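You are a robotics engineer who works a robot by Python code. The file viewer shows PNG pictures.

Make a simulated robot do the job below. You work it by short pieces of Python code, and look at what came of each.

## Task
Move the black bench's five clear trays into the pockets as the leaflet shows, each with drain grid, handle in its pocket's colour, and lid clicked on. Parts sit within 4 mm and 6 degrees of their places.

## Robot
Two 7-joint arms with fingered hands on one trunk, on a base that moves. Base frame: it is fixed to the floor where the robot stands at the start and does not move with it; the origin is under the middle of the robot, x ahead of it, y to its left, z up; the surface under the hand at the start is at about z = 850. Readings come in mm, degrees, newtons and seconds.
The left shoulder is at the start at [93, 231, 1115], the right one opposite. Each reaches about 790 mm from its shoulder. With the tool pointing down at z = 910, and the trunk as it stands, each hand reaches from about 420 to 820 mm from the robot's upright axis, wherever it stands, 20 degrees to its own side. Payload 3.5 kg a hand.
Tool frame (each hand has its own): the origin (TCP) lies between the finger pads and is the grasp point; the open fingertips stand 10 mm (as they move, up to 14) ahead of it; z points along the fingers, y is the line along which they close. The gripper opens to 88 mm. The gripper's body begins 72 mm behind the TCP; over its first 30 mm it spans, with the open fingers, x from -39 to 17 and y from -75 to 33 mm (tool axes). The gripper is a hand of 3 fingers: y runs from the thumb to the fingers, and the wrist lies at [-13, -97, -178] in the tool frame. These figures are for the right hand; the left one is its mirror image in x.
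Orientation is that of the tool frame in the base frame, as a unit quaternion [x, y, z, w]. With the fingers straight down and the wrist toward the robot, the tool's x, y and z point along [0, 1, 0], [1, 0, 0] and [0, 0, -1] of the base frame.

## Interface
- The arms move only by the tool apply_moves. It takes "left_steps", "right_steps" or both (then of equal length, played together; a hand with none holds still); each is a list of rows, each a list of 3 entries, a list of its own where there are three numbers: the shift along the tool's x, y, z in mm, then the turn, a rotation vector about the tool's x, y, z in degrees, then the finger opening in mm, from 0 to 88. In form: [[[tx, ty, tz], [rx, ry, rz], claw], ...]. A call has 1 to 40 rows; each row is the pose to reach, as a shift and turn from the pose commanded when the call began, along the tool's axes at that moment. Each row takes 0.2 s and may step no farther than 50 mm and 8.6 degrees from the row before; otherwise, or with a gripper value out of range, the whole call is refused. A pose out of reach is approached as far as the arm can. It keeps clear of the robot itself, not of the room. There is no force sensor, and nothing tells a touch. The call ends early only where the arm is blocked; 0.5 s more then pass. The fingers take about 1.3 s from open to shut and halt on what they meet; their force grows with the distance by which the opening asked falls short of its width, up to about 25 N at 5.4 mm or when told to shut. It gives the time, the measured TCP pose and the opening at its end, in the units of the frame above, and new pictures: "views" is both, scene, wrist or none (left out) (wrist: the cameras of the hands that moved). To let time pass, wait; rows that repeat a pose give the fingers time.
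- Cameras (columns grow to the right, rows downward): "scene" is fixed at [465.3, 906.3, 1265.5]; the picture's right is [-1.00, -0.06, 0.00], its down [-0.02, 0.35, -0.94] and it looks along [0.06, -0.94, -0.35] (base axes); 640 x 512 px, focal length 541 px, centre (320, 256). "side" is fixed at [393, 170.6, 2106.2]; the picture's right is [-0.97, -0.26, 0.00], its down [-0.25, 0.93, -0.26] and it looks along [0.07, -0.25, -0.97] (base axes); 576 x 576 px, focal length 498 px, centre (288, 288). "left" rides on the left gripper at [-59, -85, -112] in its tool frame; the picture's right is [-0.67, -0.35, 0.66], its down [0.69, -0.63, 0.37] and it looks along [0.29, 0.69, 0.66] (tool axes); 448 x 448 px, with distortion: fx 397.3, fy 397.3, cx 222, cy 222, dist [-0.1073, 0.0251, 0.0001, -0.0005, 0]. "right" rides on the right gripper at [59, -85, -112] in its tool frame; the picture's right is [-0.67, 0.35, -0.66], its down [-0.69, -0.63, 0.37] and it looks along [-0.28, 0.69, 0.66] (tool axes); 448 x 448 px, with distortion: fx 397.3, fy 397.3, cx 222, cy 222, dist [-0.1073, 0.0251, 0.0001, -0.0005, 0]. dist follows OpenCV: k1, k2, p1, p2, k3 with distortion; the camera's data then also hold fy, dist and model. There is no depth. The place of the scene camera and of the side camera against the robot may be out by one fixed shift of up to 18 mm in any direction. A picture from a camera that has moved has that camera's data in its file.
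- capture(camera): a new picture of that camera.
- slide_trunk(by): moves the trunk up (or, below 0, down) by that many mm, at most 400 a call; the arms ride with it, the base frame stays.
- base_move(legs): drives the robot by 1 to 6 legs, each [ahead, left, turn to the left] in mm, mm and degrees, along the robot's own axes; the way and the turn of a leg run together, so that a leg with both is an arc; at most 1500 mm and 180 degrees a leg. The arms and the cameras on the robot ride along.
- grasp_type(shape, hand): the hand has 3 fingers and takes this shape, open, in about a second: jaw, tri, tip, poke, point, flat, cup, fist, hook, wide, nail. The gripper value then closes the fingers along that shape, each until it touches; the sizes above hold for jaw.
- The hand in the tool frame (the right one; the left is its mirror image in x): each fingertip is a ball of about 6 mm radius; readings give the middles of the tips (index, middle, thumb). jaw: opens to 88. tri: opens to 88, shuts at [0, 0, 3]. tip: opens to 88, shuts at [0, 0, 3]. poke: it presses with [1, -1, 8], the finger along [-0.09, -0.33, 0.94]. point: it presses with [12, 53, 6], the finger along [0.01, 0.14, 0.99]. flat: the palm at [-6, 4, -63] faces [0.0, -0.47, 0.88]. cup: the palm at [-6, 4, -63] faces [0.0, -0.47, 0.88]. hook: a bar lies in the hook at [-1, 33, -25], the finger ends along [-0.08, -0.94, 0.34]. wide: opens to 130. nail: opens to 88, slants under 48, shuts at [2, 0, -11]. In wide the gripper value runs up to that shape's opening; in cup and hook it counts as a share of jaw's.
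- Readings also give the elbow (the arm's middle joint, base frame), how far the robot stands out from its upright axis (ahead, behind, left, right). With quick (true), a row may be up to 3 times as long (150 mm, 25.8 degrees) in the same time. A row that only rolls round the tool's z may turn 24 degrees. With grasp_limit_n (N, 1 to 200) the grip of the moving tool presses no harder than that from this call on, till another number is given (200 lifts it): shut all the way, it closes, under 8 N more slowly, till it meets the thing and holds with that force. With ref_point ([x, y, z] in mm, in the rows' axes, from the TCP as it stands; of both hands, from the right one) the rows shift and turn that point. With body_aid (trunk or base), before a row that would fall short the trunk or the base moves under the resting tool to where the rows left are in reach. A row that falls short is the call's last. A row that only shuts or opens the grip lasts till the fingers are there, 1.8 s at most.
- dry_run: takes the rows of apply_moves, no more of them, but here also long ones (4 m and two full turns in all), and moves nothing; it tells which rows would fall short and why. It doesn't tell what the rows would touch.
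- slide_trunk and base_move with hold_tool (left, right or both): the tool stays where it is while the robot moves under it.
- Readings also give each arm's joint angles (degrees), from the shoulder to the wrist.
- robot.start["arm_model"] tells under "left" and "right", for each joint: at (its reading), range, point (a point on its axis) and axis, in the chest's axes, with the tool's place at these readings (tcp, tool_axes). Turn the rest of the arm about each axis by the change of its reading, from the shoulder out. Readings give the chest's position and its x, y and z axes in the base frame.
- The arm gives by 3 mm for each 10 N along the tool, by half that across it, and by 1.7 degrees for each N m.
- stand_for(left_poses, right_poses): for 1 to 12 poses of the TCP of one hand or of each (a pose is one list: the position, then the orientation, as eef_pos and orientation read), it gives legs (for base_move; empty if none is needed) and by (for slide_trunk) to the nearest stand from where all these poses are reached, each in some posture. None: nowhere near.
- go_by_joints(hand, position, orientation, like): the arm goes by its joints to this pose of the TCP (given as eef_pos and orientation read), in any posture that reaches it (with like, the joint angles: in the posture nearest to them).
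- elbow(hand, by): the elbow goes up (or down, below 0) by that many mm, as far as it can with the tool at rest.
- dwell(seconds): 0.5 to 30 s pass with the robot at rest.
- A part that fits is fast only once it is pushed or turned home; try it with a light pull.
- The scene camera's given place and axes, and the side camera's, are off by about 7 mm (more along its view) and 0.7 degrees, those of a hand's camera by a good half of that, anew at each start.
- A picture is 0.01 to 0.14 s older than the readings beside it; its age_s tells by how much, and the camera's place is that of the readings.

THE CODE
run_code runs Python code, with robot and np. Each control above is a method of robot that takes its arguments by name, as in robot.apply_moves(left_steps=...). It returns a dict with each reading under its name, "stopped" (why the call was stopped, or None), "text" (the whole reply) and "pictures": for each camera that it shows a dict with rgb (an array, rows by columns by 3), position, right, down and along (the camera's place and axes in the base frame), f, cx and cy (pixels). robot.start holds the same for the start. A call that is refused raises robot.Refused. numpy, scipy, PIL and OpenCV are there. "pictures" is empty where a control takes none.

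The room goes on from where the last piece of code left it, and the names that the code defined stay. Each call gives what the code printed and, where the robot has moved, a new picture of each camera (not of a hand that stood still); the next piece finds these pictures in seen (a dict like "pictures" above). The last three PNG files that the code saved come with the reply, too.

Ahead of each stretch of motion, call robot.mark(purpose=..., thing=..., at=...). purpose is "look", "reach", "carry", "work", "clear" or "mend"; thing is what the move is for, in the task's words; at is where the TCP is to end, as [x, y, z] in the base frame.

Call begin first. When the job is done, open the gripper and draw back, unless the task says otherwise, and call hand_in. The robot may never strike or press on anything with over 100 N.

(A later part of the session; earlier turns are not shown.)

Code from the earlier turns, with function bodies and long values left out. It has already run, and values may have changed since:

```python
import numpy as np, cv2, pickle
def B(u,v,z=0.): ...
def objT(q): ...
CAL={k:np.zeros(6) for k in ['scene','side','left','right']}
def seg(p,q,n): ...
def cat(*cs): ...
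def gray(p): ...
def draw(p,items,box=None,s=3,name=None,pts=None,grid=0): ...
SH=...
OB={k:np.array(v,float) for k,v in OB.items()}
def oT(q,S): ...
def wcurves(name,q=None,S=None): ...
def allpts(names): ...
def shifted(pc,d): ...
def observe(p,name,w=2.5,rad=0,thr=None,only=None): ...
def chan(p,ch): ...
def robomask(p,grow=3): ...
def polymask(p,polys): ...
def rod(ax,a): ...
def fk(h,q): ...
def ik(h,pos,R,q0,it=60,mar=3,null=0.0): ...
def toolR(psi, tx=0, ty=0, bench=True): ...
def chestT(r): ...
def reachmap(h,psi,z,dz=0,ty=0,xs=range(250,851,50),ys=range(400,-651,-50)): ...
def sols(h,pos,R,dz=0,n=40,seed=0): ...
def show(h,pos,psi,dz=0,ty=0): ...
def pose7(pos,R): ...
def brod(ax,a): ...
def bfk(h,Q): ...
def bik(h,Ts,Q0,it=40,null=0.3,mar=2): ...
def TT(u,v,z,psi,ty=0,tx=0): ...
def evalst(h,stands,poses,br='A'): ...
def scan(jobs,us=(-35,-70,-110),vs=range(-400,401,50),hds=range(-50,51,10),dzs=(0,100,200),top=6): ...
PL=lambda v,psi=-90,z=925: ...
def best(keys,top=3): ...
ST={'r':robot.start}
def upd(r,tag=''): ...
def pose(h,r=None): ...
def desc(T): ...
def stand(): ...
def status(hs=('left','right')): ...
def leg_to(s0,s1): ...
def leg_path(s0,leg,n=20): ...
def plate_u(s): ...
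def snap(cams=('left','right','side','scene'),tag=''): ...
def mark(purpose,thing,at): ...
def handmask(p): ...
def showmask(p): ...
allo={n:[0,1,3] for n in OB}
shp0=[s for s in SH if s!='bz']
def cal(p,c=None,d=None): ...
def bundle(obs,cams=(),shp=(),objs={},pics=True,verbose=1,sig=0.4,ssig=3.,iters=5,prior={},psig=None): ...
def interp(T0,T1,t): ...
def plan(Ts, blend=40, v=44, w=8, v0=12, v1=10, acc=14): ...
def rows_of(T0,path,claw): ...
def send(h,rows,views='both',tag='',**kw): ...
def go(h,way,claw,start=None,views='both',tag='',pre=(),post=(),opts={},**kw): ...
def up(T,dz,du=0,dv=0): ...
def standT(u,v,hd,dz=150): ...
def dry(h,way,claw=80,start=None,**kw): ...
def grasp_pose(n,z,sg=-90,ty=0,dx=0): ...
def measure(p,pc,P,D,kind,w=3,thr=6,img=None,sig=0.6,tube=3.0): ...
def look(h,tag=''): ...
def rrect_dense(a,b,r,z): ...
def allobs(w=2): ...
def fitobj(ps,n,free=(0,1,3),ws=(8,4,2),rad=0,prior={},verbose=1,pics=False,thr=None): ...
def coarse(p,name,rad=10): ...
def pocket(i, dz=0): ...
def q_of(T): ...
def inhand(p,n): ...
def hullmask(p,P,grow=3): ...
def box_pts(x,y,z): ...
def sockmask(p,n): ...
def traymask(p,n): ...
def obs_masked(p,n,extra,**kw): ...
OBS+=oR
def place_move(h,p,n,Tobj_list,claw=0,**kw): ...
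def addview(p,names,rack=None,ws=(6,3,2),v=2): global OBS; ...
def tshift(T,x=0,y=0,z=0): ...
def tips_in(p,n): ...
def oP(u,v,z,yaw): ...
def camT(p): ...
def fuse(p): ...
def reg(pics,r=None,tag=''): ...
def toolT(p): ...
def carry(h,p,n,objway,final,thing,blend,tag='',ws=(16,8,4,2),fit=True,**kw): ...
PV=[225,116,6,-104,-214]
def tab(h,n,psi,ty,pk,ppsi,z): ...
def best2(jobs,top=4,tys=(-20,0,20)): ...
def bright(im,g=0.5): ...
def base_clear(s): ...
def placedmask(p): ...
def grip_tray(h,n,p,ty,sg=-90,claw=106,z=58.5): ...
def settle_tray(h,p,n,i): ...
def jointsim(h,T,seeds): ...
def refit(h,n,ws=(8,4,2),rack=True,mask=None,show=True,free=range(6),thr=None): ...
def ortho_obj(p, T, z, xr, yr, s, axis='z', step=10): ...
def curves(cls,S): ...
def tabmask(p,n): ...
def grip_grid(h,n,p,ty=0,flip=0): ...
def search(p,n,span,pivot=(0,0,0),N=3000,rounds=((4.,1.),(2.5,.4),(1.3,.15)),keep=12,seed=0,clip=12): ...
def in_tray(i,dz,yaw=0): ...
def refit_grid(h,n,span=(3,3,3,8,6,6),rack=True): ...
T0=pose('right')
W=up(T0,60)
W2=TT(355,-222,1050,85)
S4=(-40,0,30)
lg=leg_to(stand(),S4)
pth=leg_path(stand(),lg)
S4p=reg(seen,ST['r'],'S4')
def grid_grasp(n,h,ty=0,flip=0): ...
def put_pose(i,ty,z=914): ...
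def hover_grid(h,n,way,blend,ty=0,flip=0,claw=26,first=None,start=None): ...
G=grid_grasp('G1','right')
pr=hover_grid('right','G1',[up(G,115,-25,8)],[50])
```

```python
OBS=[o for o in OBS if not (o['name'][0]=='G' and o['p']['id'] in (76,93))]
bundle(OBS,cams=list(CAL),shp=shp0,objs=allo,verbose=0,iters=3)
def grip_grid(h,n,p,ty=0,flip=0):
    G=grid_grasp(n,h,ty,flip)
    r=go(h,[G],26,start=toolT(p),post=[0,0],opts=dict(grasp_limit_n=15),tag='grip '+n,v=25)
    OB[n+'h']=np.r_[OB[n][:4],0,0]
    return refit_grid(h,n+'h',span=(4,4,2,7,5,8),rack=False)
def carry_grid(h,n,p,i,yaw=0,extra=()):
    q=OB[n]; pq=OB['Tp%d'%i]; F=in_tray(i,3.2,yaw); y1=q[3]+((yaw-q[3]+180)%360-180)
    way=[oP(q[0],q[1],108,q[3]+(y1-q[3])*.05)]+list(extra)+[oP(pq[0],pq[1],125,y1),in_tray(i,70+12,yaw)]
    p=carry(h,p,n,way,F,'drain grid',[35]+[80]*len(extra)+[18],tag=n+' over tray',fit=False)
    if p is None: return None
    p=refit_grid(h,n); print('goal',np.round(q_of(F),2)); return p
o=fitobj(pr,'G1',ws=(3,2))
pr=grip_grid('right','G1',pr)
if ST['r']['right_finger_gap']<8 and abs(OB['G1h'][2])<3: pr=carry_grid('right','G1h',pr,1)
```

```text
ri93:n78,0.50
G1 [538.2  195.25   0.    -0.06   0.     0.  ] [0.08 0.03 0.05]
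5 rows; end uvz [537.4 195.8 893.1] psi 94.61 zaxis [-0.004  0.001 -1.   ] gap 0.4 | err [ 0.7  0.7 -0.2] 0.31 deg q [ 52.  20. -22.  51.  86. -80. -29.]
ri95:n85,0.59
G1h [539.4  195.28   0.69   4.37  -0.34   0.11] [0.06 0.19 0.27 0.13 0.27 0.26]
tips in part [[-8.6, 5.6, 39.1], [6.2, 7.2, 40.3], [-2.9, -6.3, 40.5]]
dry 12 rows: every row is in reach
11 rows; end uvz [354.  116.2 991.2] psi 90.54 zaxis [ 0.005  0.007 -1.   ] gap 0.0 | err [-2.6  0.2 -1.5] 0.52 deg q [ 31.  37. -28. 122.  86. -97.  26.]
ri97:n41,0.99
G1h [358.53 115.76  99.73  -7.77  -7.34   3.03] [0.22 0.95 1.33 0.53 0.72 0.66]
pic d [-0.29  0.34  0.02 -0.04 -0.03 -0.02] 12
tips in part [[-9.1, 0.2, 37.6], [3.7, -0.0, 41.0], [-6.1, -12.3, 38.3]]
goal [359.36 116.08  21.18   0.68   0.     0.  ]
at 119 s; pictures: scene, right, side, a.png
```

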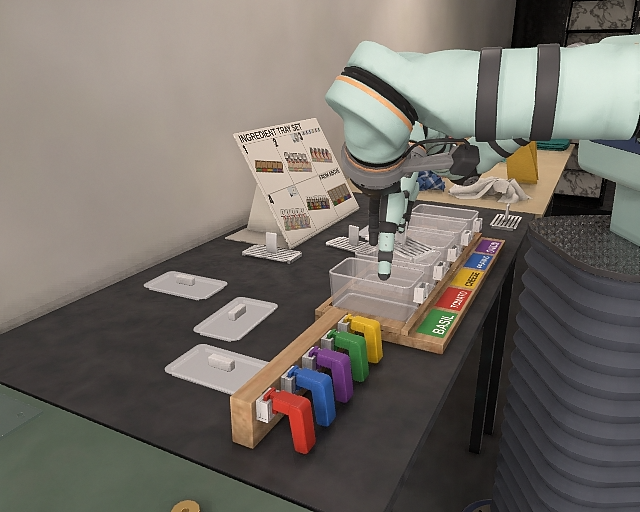

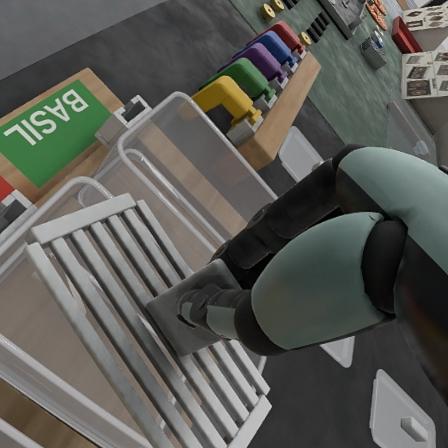

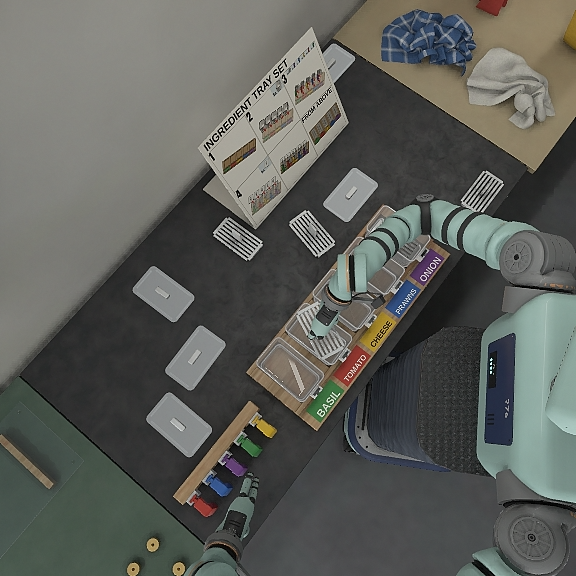

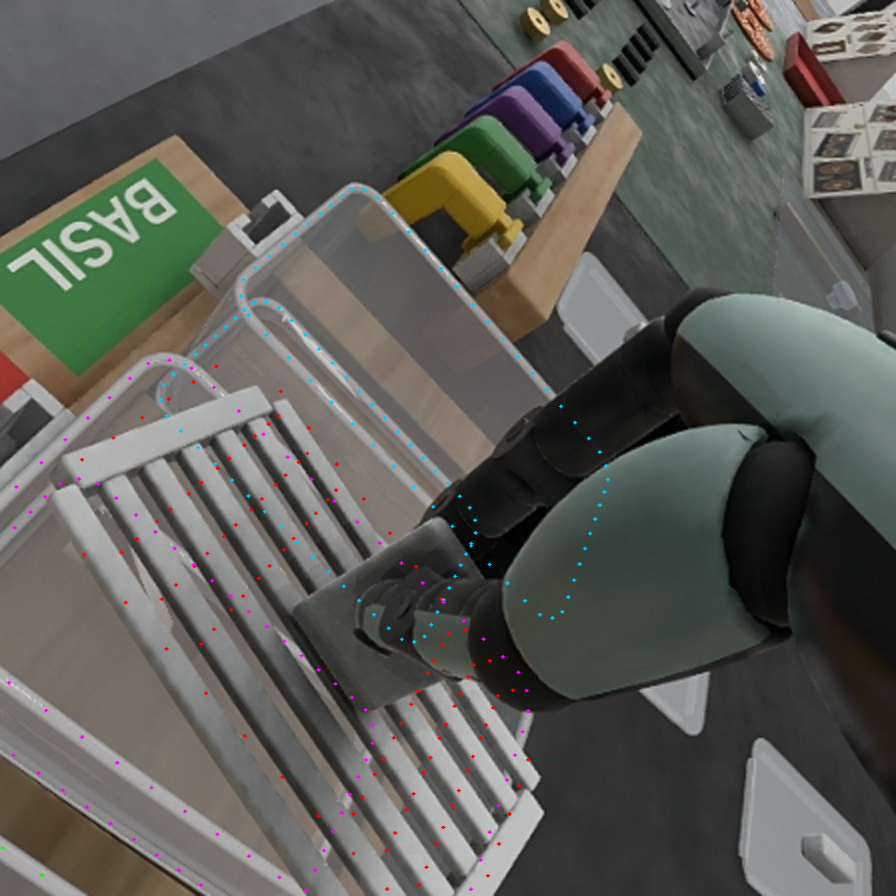

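```python
print(ST['r']['right_fingertips'])
OB['G1h']=q_of(in_tray(1,82,0))
pr['mask']=handmask(pr)|tabmask(pr,'G1h')
print(search(pr,'G1h',(5,8,4,12,8,25),pivot=(0,0,40),N=12000))
pr=refit_grid('right','G1h',span=(2,2,2,3,3,3))
draw(pr,allpts(['G1h']),s=2,name='a.png')
```

```text
[[3.0, 6.6, 4.3], [-9.8, 4.9, 1.6], [1.8, -6.0, 2.1]]
70.50814819335938
ri97:n79,0.62
G1h [359.78 110.26  99.02 -19.92  -4.88  -3.96] [0.08 0.2  0.27 0.21 0.2  0.28]
pic d [-0.29  0.34  0.02 -0.04 -0.03 -0.02] 12
tips in part [[-8.3, 4.9, 39.6], [4.4, 7.5, 41.7], [-2.7, -6.6, 40.4]]
at 119 s; pictures: a.png
```

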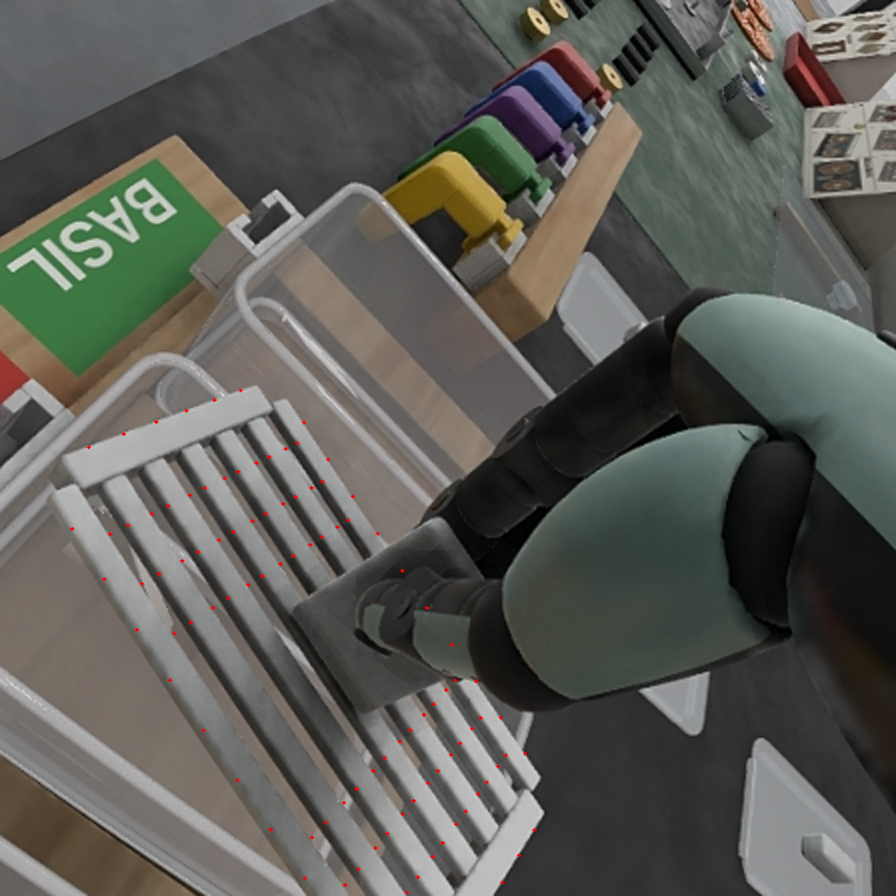

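```python
r=place_move('right',pr,'G1h',[in_tray(1,76,0)],v=22,w=7,v0=8,v1=5,tag='G1 aligned')
pr=refit_grid('right','G1h',span=(3,3,2,5,5,8)); print(np.round(q_of(in_tray(1,3.2,0)),2),r['right_fingertips'])
```

```text
5 rows; end uvz [356.1 117.3 986.3] psi 111.23 zaxis [-0.066  0.092 -0.994] gap 0.0 | err [-0.4  1.9  0. ] 0.19 deg q [ 31.  36. -24. 112. 104. -95.  -3.]
ri99:n25,0.53
G1h [359.31 121.84  94.     0.22   8.22  -1.21] [0.25 0.37 0.44 0.44 0.58 0.53]
pic d [-0.18  0.12 -0.02 -0.01 -0.02 -0.01] 3
tips in part [[-4.9, 4.2, 40.4], [4.4, 9.7, 39.0], [3.3, -4.5, 38.9]]
[359.36 116.08  21.18   0.68   0.     0.  ] [[1.8, 3.7, 2.7], [-8.9, 5.5, 3.0], [-2.9, -7.3, 3.9]]
at 122 s; pictures: scene, right, side, a.png
```

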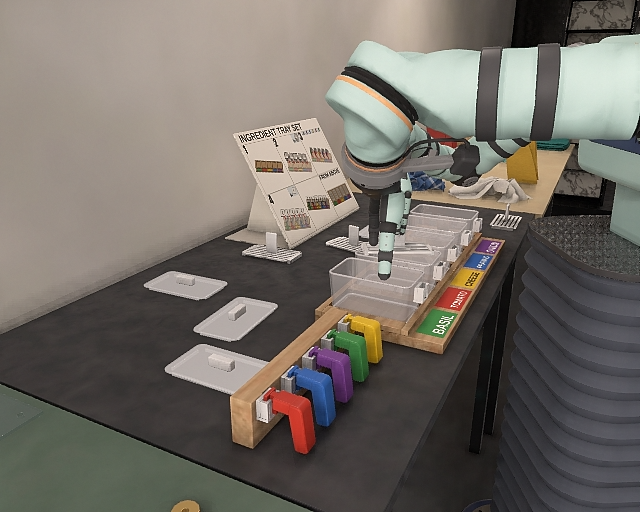

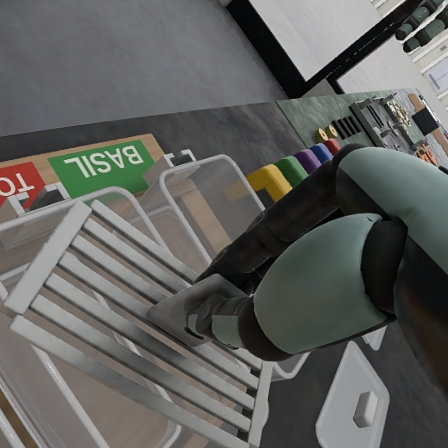

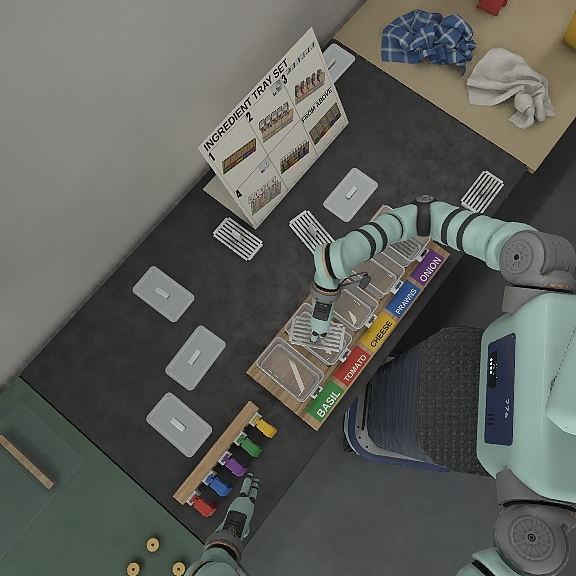

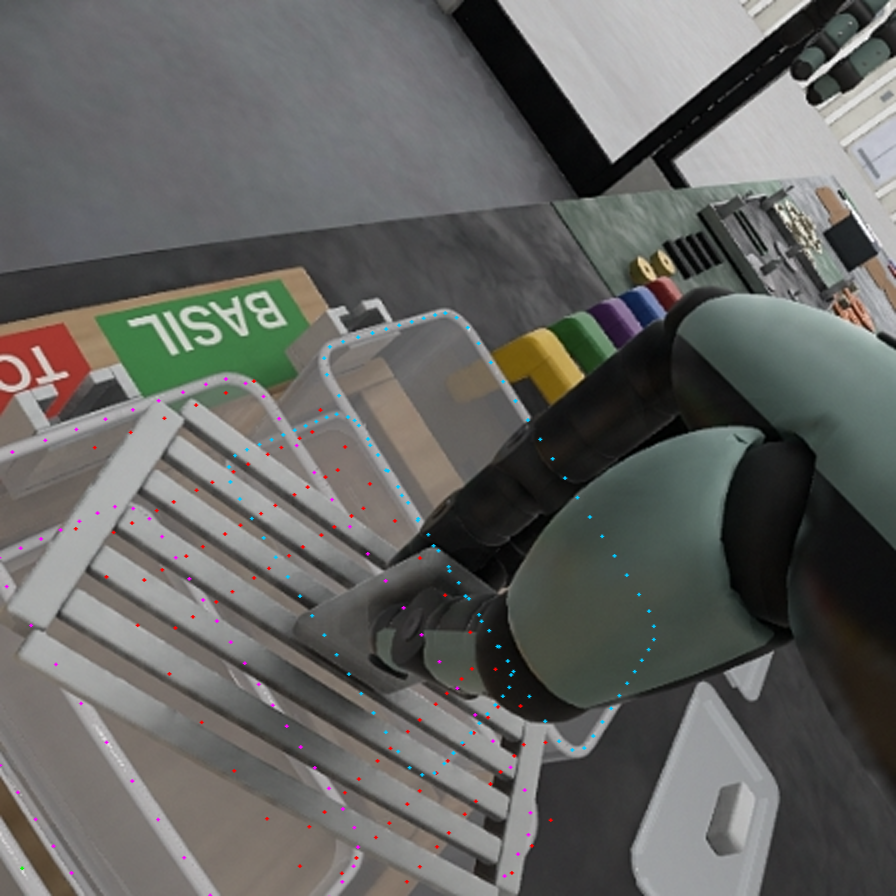

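```python
T0=pose('right'); mark('mend','drain grid',T0[:3,3])
r=send('right',rows_of(T0,[T0]*4,0),tag='G1 lighter',grasp_limit_n=5); print(r['clock'],r['right_finger_gap'],r['right_fingertips'])
pr=ST['pics']['right']
Hnom=np.linalg.inv(grid_grasp('G1','right'))@oT(OB['G1'],SH)
OB['G1h']=q_of(toolT(pr)@Hnom); pr['mask']=handmask(pr)|tabmask(pr,'G1h')
print(search(pr,'G1h',(5,6,4,14,8,25),pivot=(0,0,40),N=12000))
pr=refit_grid('right','G1h',span=(2,2,2,3,3,3))
draw(pr,allpts(['G1h']),s=2,name='a.png')
```

```text
122.9 0.0 [[5.0, 5.0, 3.8], [-9.0, 6.7, 3.8], [0.1, -9.2, 3.0]]
61.074676513671875
ri101:n79,0.51
G1h [356.88 120.67  92.58  25.86   4.97   1.39] [0.08 0.23 0.27 0.13 0.3  0.25]
pic d [-0.17  0.11 -0.04 -0.01 -0.02 -0.01] 3
tips in part [[-7.3, 6.2, 40.5], [6.8, 6.8, 40.6], [-3.5, -8.3, 41.0]]
at 123 s; pictures: scene, side, a.png
```

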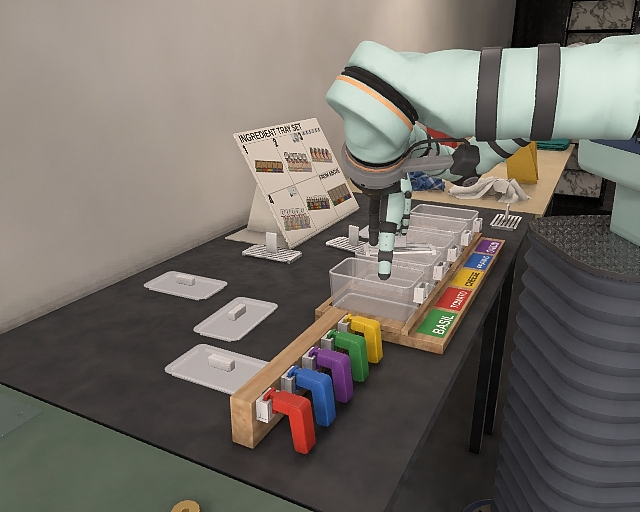

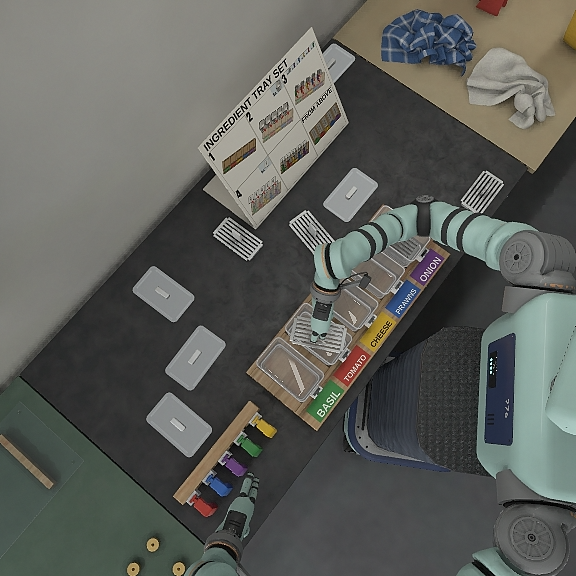

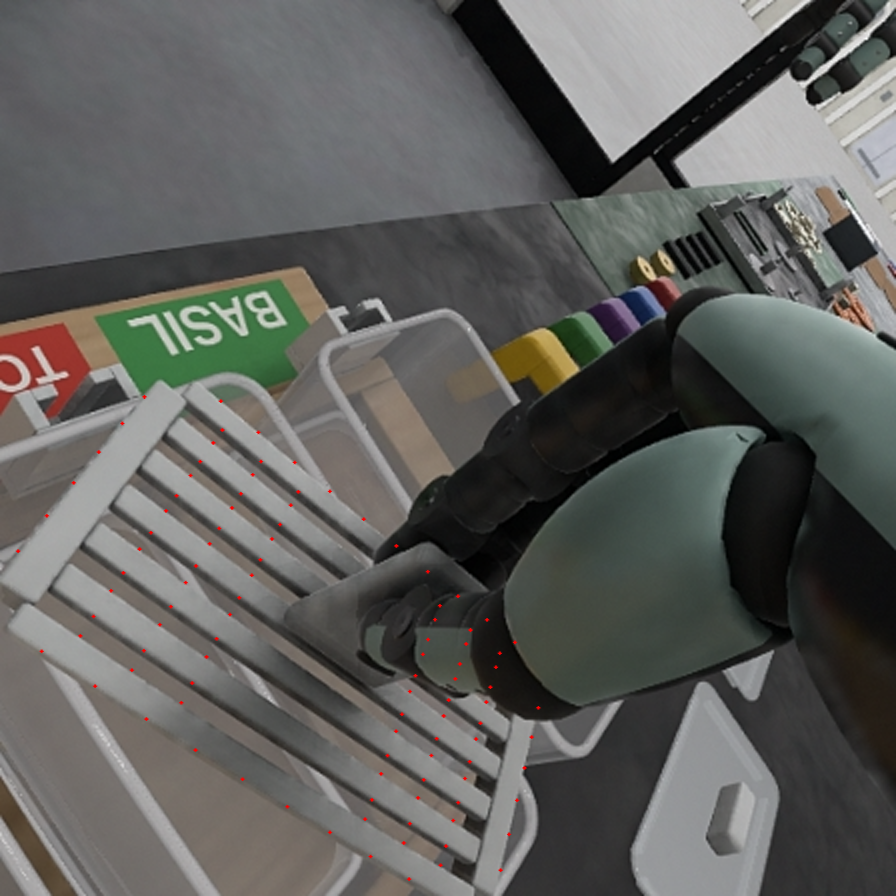

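```python
def refit_grid(h,n,span=(3,3,3,8,6,6),rack=True):
    p=ST['pics'][h]; q0=OB[n].copy()
    for k,(sp,N) in enumerate(((span,3000),((5,7,4,14,8,28),14000))):
        OB[n]=q0.copy(); p['mask']=handmask(p)|tabmask(p,n); search(p,n,sp,pivot=(0,0,40),N=N)
        p['mask']=handmask(p)|tabmask(p,n)
        if rack and k==0:
            m=hullmask(p,allpts([n])[0],10)|placedmask(p)
            for w in (3,2):
                oR=obs_masked(p,'R',m,w=w,thr=5)
                if oR: bundle(oR,verbose=0,iters=3)
        o=fitobj(p,n,free=range(6),ws=(3,2),verbose=0); cnt=sum(len(x['idx']) for x in o)
        if cnt>=60 or (cnt>=40 and OB[n][2]<60): break
    print(n,np.round(OB[n],2),'points',cnt)
    draw(p,allpts([n]),s=2,name='a.png'); tips_in(p,n); return p
mark('carry','drain grid',put_pose(1,0)[:3,3])
r=place_move('right',pr,'G1h',[in_tray(1,79,0)],v=22,w=7,v0=8,v1=5,tag='G1 aligned')
pr=refit_grid('right','G1h',span=(3,3,2,5,5,8)); print(np.round(q_of(in_tray(1,3.2,0)),2),r['right_fingertips'])
```

```text
5 rows; end uvz [354.9 117.5 991.4] psi 86.21 zaxis [ 0.002  0.025 -1.   ] gap 0.0 | err [-1.7  0.6  1. ] 0.16 deg q [ 30.  37. -28. 123.  82. -96.  30.]
G1h [357.59 116.6   97.72   0.43   0.67   0.37] points 73
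tips in part [[-7.2, 6.2, 40.2], [6.9, 6.9, 40.3], [-3.3, -8.3, 40.8]]
[359.36 116.08  21.18   0.68   0.     0.  ] [[5.0, 5.0, 3.8], [-9.0, 6.7, 3.8], [0.1, -9.2, 3.0]]
at 124 s; pictures: scene, right, side, a.png
```

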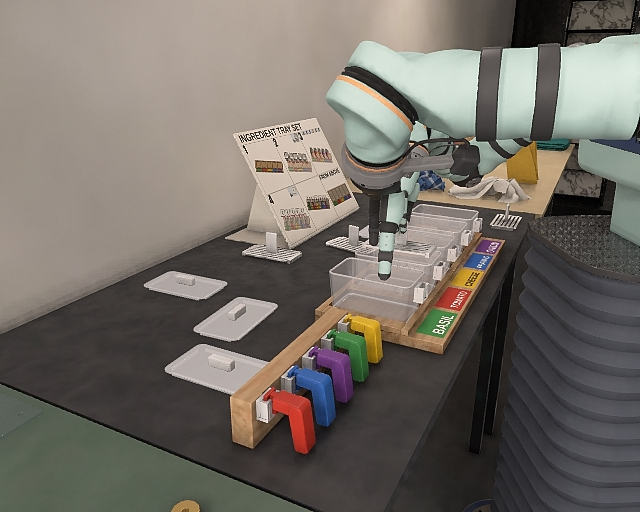

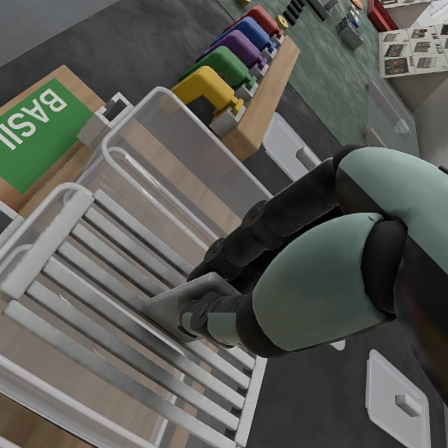

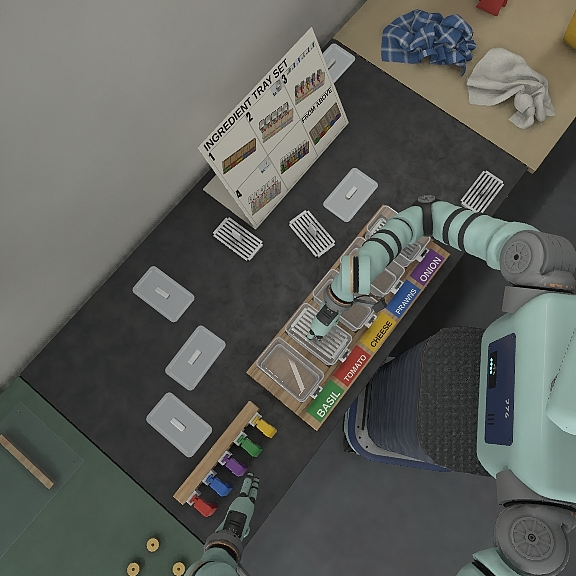

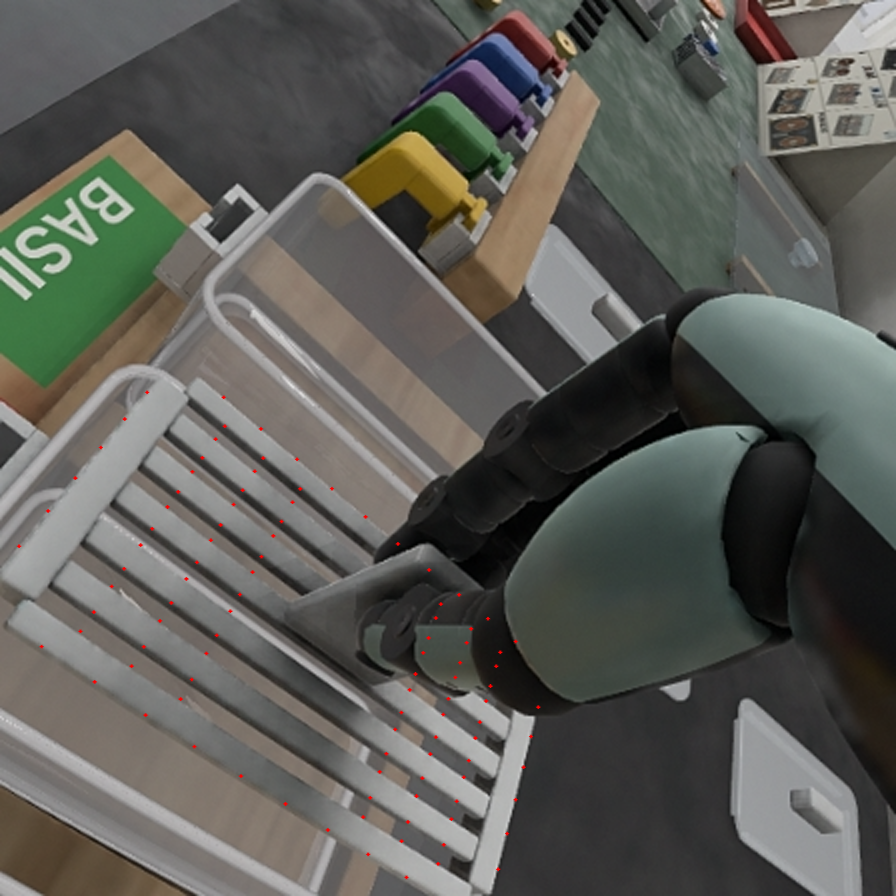

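```python
def lower_grid(h,p,n,i,yaw=0):
    r=place_move(h,p,n,[in_tray(i,66,yaw),in_tray(i,2.3,yaw)],v=22,w=3,v0=5,v1=4,acc=8,blend=6,tag=n+' down')
    p=refit_grid(h,n,span=(2,2,2,3,3,3)); print('goal',np.round(q_of(in_tray(i,3.4,yaw)),2)); return p
pr=lower_grid('right',pr,'G1h',1)
```

```text
6 rows; end uvz [355.9 117.4 914.6] psi 86.32 zaxis [ 0.007  0.016 -1.   ] gap 0.0 | err [-0.8  0.5  1.1] 0.26 deg q [ 22.  32. -29. 116.  71. -87.  16.]
G1h [359.52 115.99  21.52   0.45  -0.4   -0.29] points 60
tips in part [[-7.7, 5.8, 41.7], [6.5, 6.6, 40.1], [-3.8, -8.6, 40.5]]
goal [359.36 116.08  21.38   0.68   0.     0.  ]
at 126 s; pictures: scene, right, side, a.png
```

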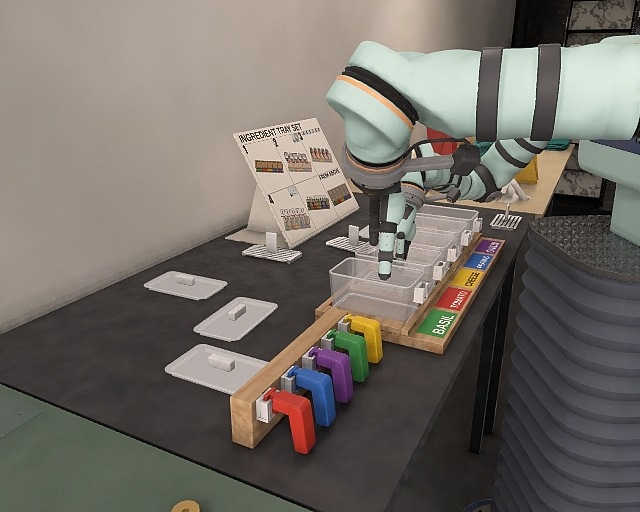

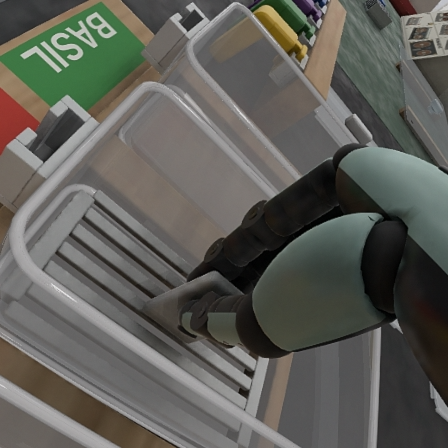

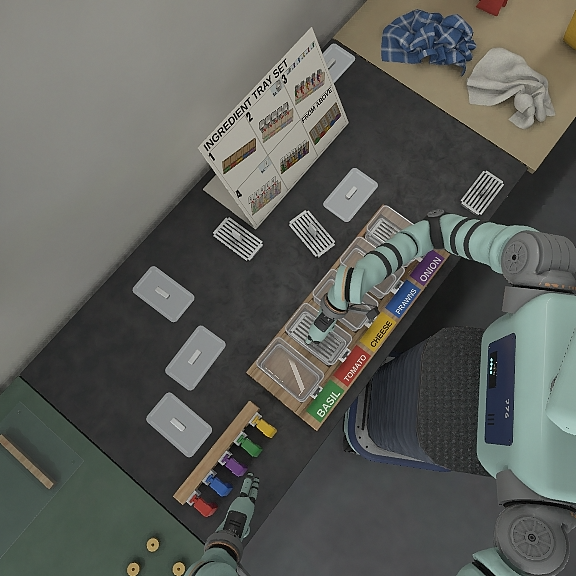

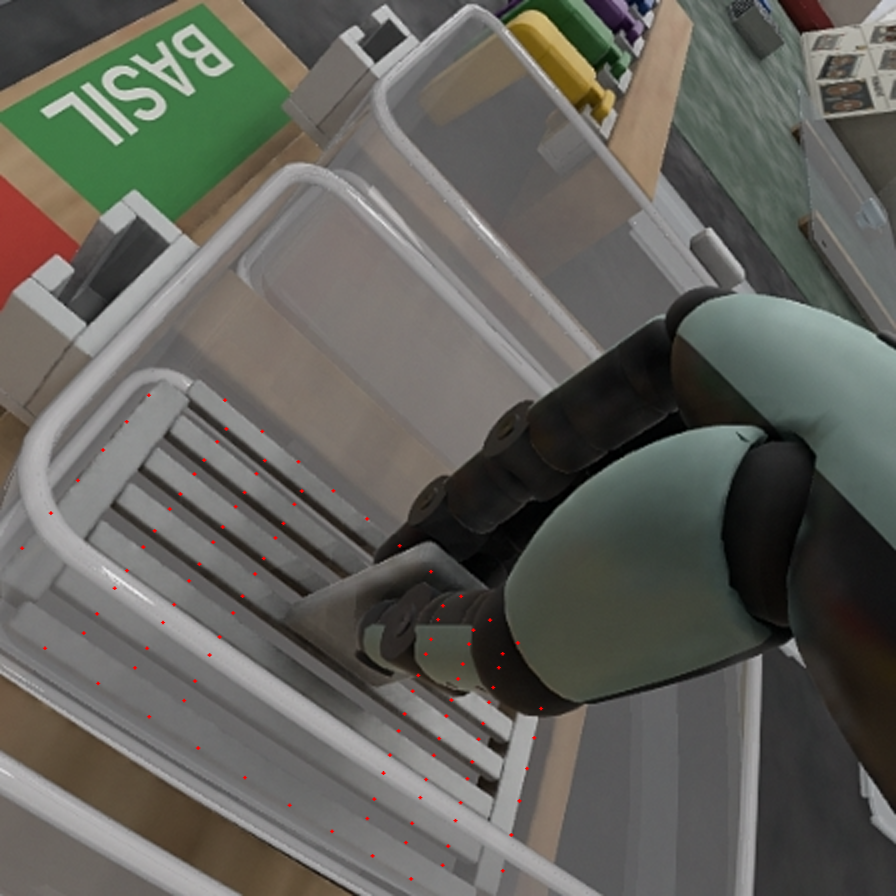

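```python
def grid_grasp(n,h,ty=0,flip=0):
    s=1 if h=='right' else -1
    return tshift(grasp_pose(n,44,s*89+flip,ty),x=1.5*s,y=1)
def release(h,claw,thing,W):
    T0=pose(h); mark('clear',thing,W[:3,3]); send(h,rows_of(T0,[T0],claw),views=None); return T0
def hover_grid(h,n,way,blend,ty=0,flip=0,claw=24,start=None):
    G=grid_grasp(n,h,ty,flip); way=list(way)+[up(G,38,-abs(ty)/2*(1 if ty*(1 if h=='left' else -1)>0 else -1))]
    r=dry(h,way+[G],claw,blend=list(blend)+[0])
    if 'every row' not in r['text']: return None
    mark('reach','drain grid',G[:3,3])
    go(h,way,claw,blend=blend,tag='hover '+n,v0=9,start=start)
    p=ST['pics'][h]; p['mask']|=tabmask(p,n)
    o=fitobj(p,n,ws=(4,2))
    draw(p,allpts([n]),s=2,name='a.png',pts=np.concatenate([x['q'] for x in o])); return p
T0=pose('right'); G=grid_grasp('G2','right',-20)
way=[up(T0,85),up(G,100,-60,10)]
r=dry('right',way+[G],24,blend=[25,40])
if 'every row' in r['text']:
    release('right',24,'drain grid',way[0])
    pr=hover_grid('right','G2',way,[25,40],-20,start=T0)
```

```text
dry 14 rows: every row is in reach
dry 14 rows: every row is in reach
13 rows; end uvz [680.3  33.9 930.3] psi 89.93 zaxis [ 0.339 -0.002 -0.941] gap 23.0 | err [ 0.3  0.5 -0.4] 0.30 deg q [ 46.  35. -11.  52.  84. -74. -52.]
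ri107:n76,0.61
G2 [691.38  33.26   0.     0.62   0.     0.  ] [0.08 0.03 0.05]
at 131 s; pictures: scene, right, side, a.png
```

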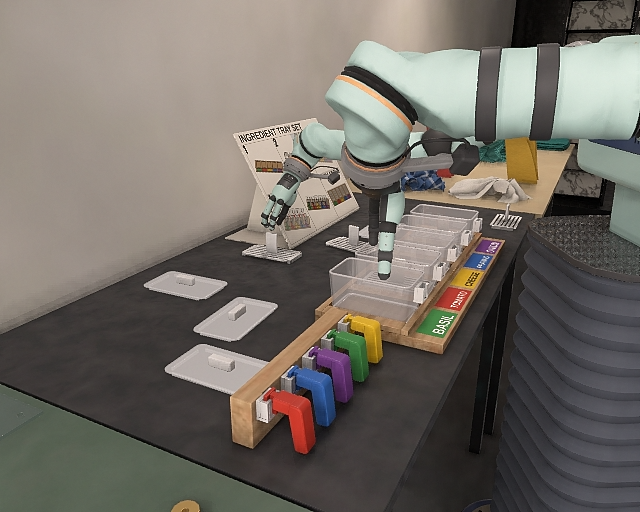

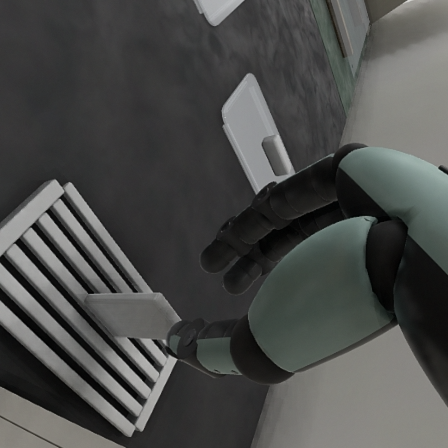

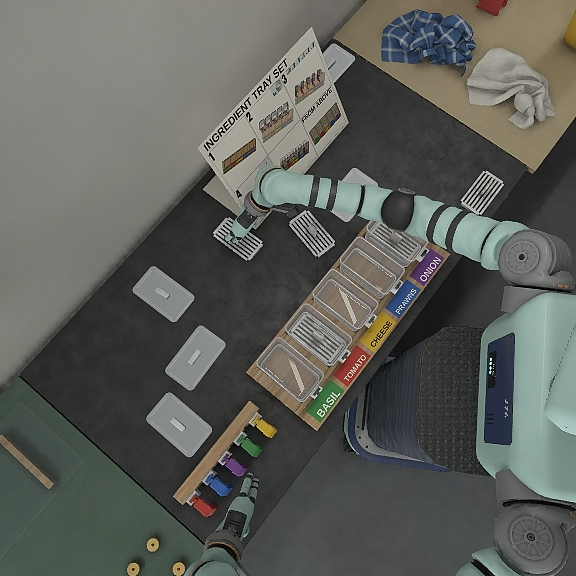

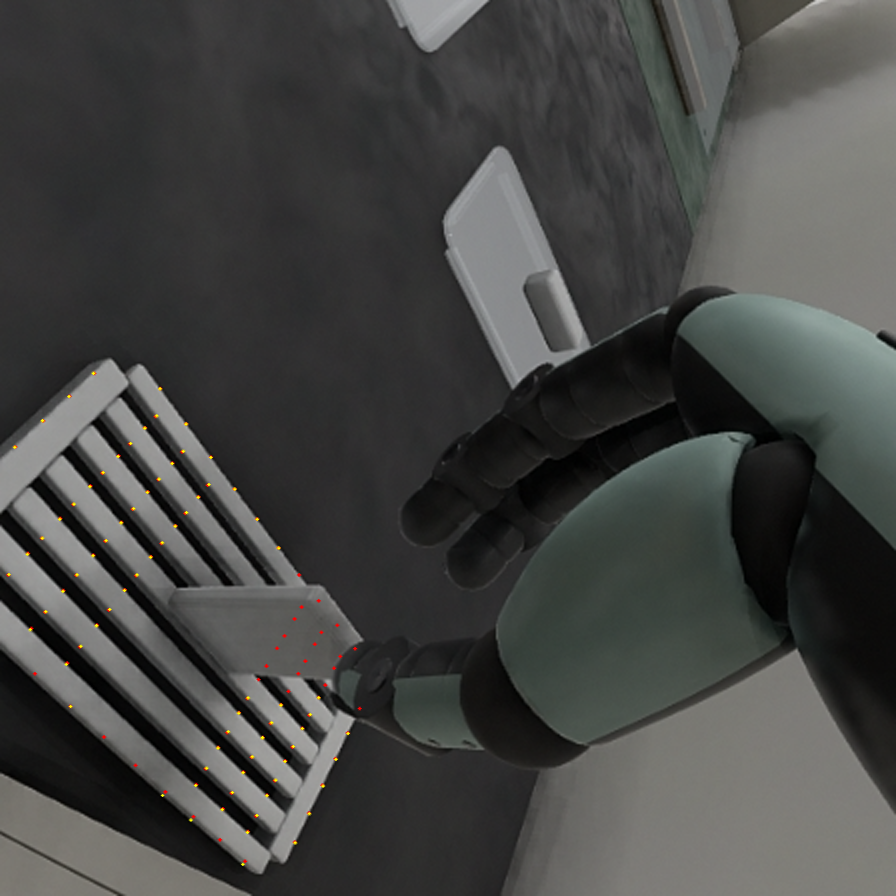

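```python
def grip_grid(h,n,p,ty=0,flip=0):
    G=grid_grasp(n,h,ty,flip)
    r=go(h,[G],24,start=toolT(p),post=[0,0,0],opts=dict(grasp_limit_n=5),tag='grip '+n,v=25); print(r['clock'],r[h+'_fingertips'])
    OB[n+'h']=np.r_[OB[n][:4],0,0]
    return refit_grid(h,n+'h',span=(4,4,2,7,5,8),rack=False)
pr=grip_grid('right','G2',pr,-20)
```

```text
6 rows; end uvz [690.4  34.  892.7] psi 89.46 zaxis [ 0.346 -0.004 -0.938] gap 0.2 | err [ 0.4 -0.3 -0. ] 0.31 deg q [ 49.  32. -10.  40.  83. -67. -63.]
133.9 [[4.6, 7.1, 4.0], [-9.4, 6.7, 4.4], [0.6, -8.8, 3.4]]
G2h [690.62  33.67   0.43  -1.44  -0.18  -0.03] points 86
tips in part [[-3.3, 6.9, 37.0], [10.0, 6.7, 41.5], [0.5, -9.0, 38.9]]
at 134 s; pictures: scene, right, side, a.png
```

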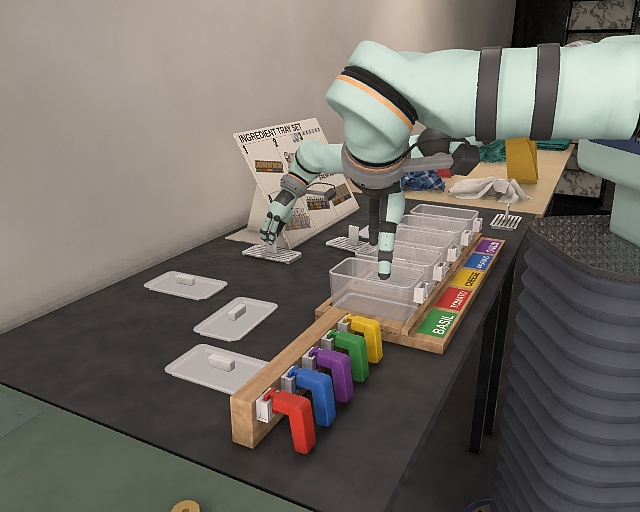

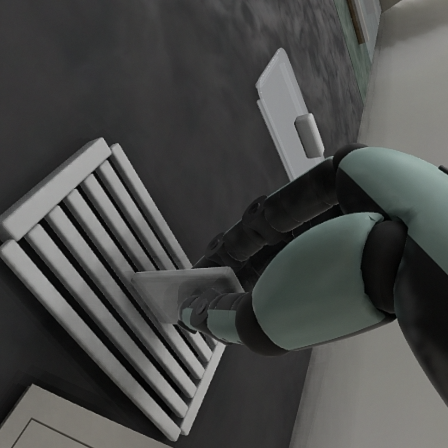

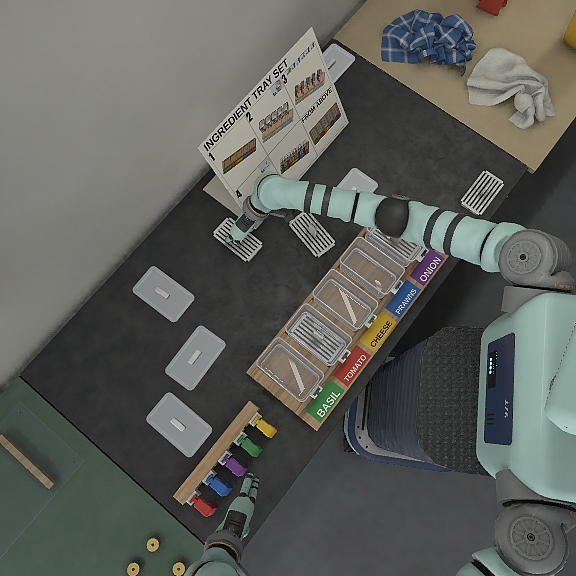

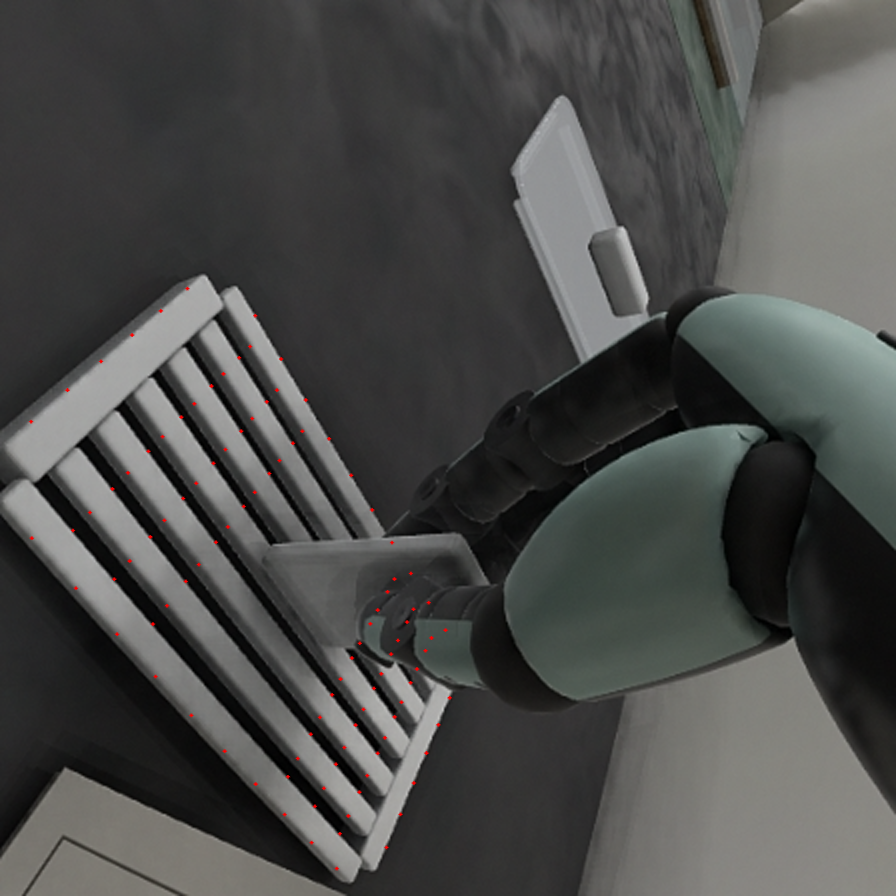

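```python
def carry_grid(h,n,p,i,yaw=0,extra=(),lift=(0,0)):
    q=OB[n]; pq=OB['Tp%d'%i]; F=in_tray(i,3.2,yaw); y1=q[3]+((yaw-q[3]+180)%360-180)
    way=[oP(q[0]+lift[0],q[1]+lift[1],108,q[3]+(y1-q[3])*.05)]+list(extra)+[oP(pq[0],pq[1],122,y1),in_tray(i,70+12,yaw)]
    p=carry(h,p,n,way,F,'drain grid',[45]+[80]*len(extra)+[18],tag=n+' over tray',fit=False,v=36)
    if p is None: return None
    p=refit_grid(h,n); print('goal',np.round(q_of(F),2)); return p
pr=carry_grid('right','G2h',pr,0,lift=(-30,18))
```

```text
dry 15 rows: every row is in reach
15 rows; end uvz [360.5 225.9 991.8] psi 89.95 zaxis [ 0.34  0.   -0.94] gap 0.2 | err [0.7 0.9 0.2] 0.41 deg q [  40.   18.  -38.  111.   57. -101.   25.]
G2h [359.93 224.38 100.16  -1.58  -1.36   1.92] points 78
tips in part [[-3.3, 7.0, 36.7], [9.9, 6.8, 41.5], [-0.1, -6.9, 38.8]]
goal [360.15 225.24  21.18  -1.16   0.     0.  ]
at 138 s; pictures: scene, right, side, a.png
```

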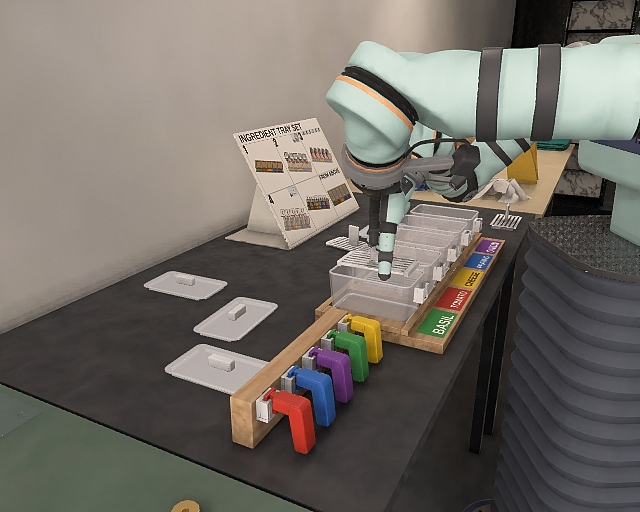

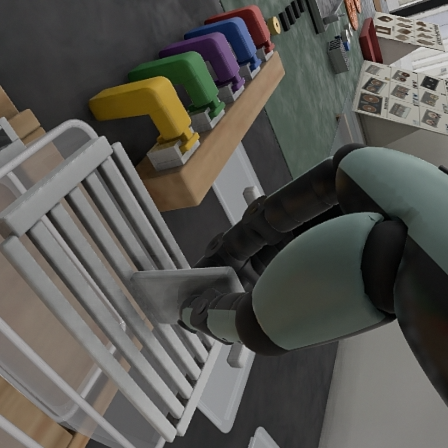

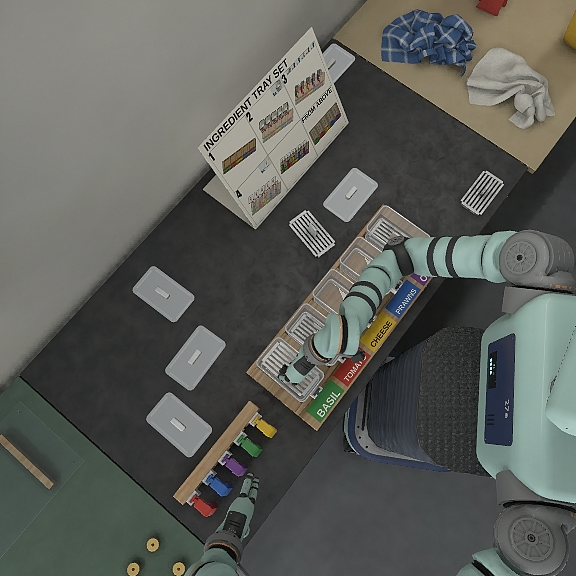

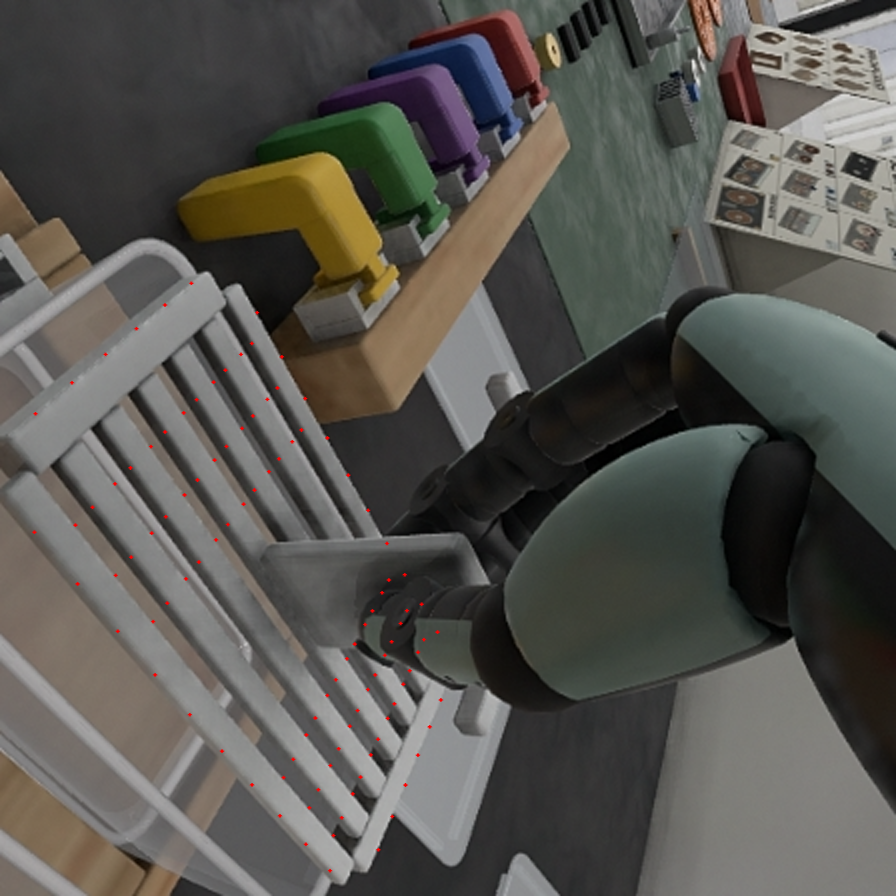

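```python
pr=lower_grid('right',pr,'G2h',0)
```

```text
7 rows; end uvz [359.6 226.  912.8] psi 90.37 zaxis [ 0.376  0.024 -0.926] gap 0.1 | err [-0.3  0.9  1.3] 0.22 deg q [ 33.  20. -44. 105.  42. -82.  17.]
G2h [360.27 225.33  21.3   -3.1    0.3    0.49] points 52
tips in part [[-5.5, 6.5, 37.4], [7.3, 7.5, 42.9], [-0.9, -8.9, 38.9]]
goal [360.15 225.24  21.38  -1.16   0.     0.  ]
at 140 s; pictures: scene, right, side, a.png
```

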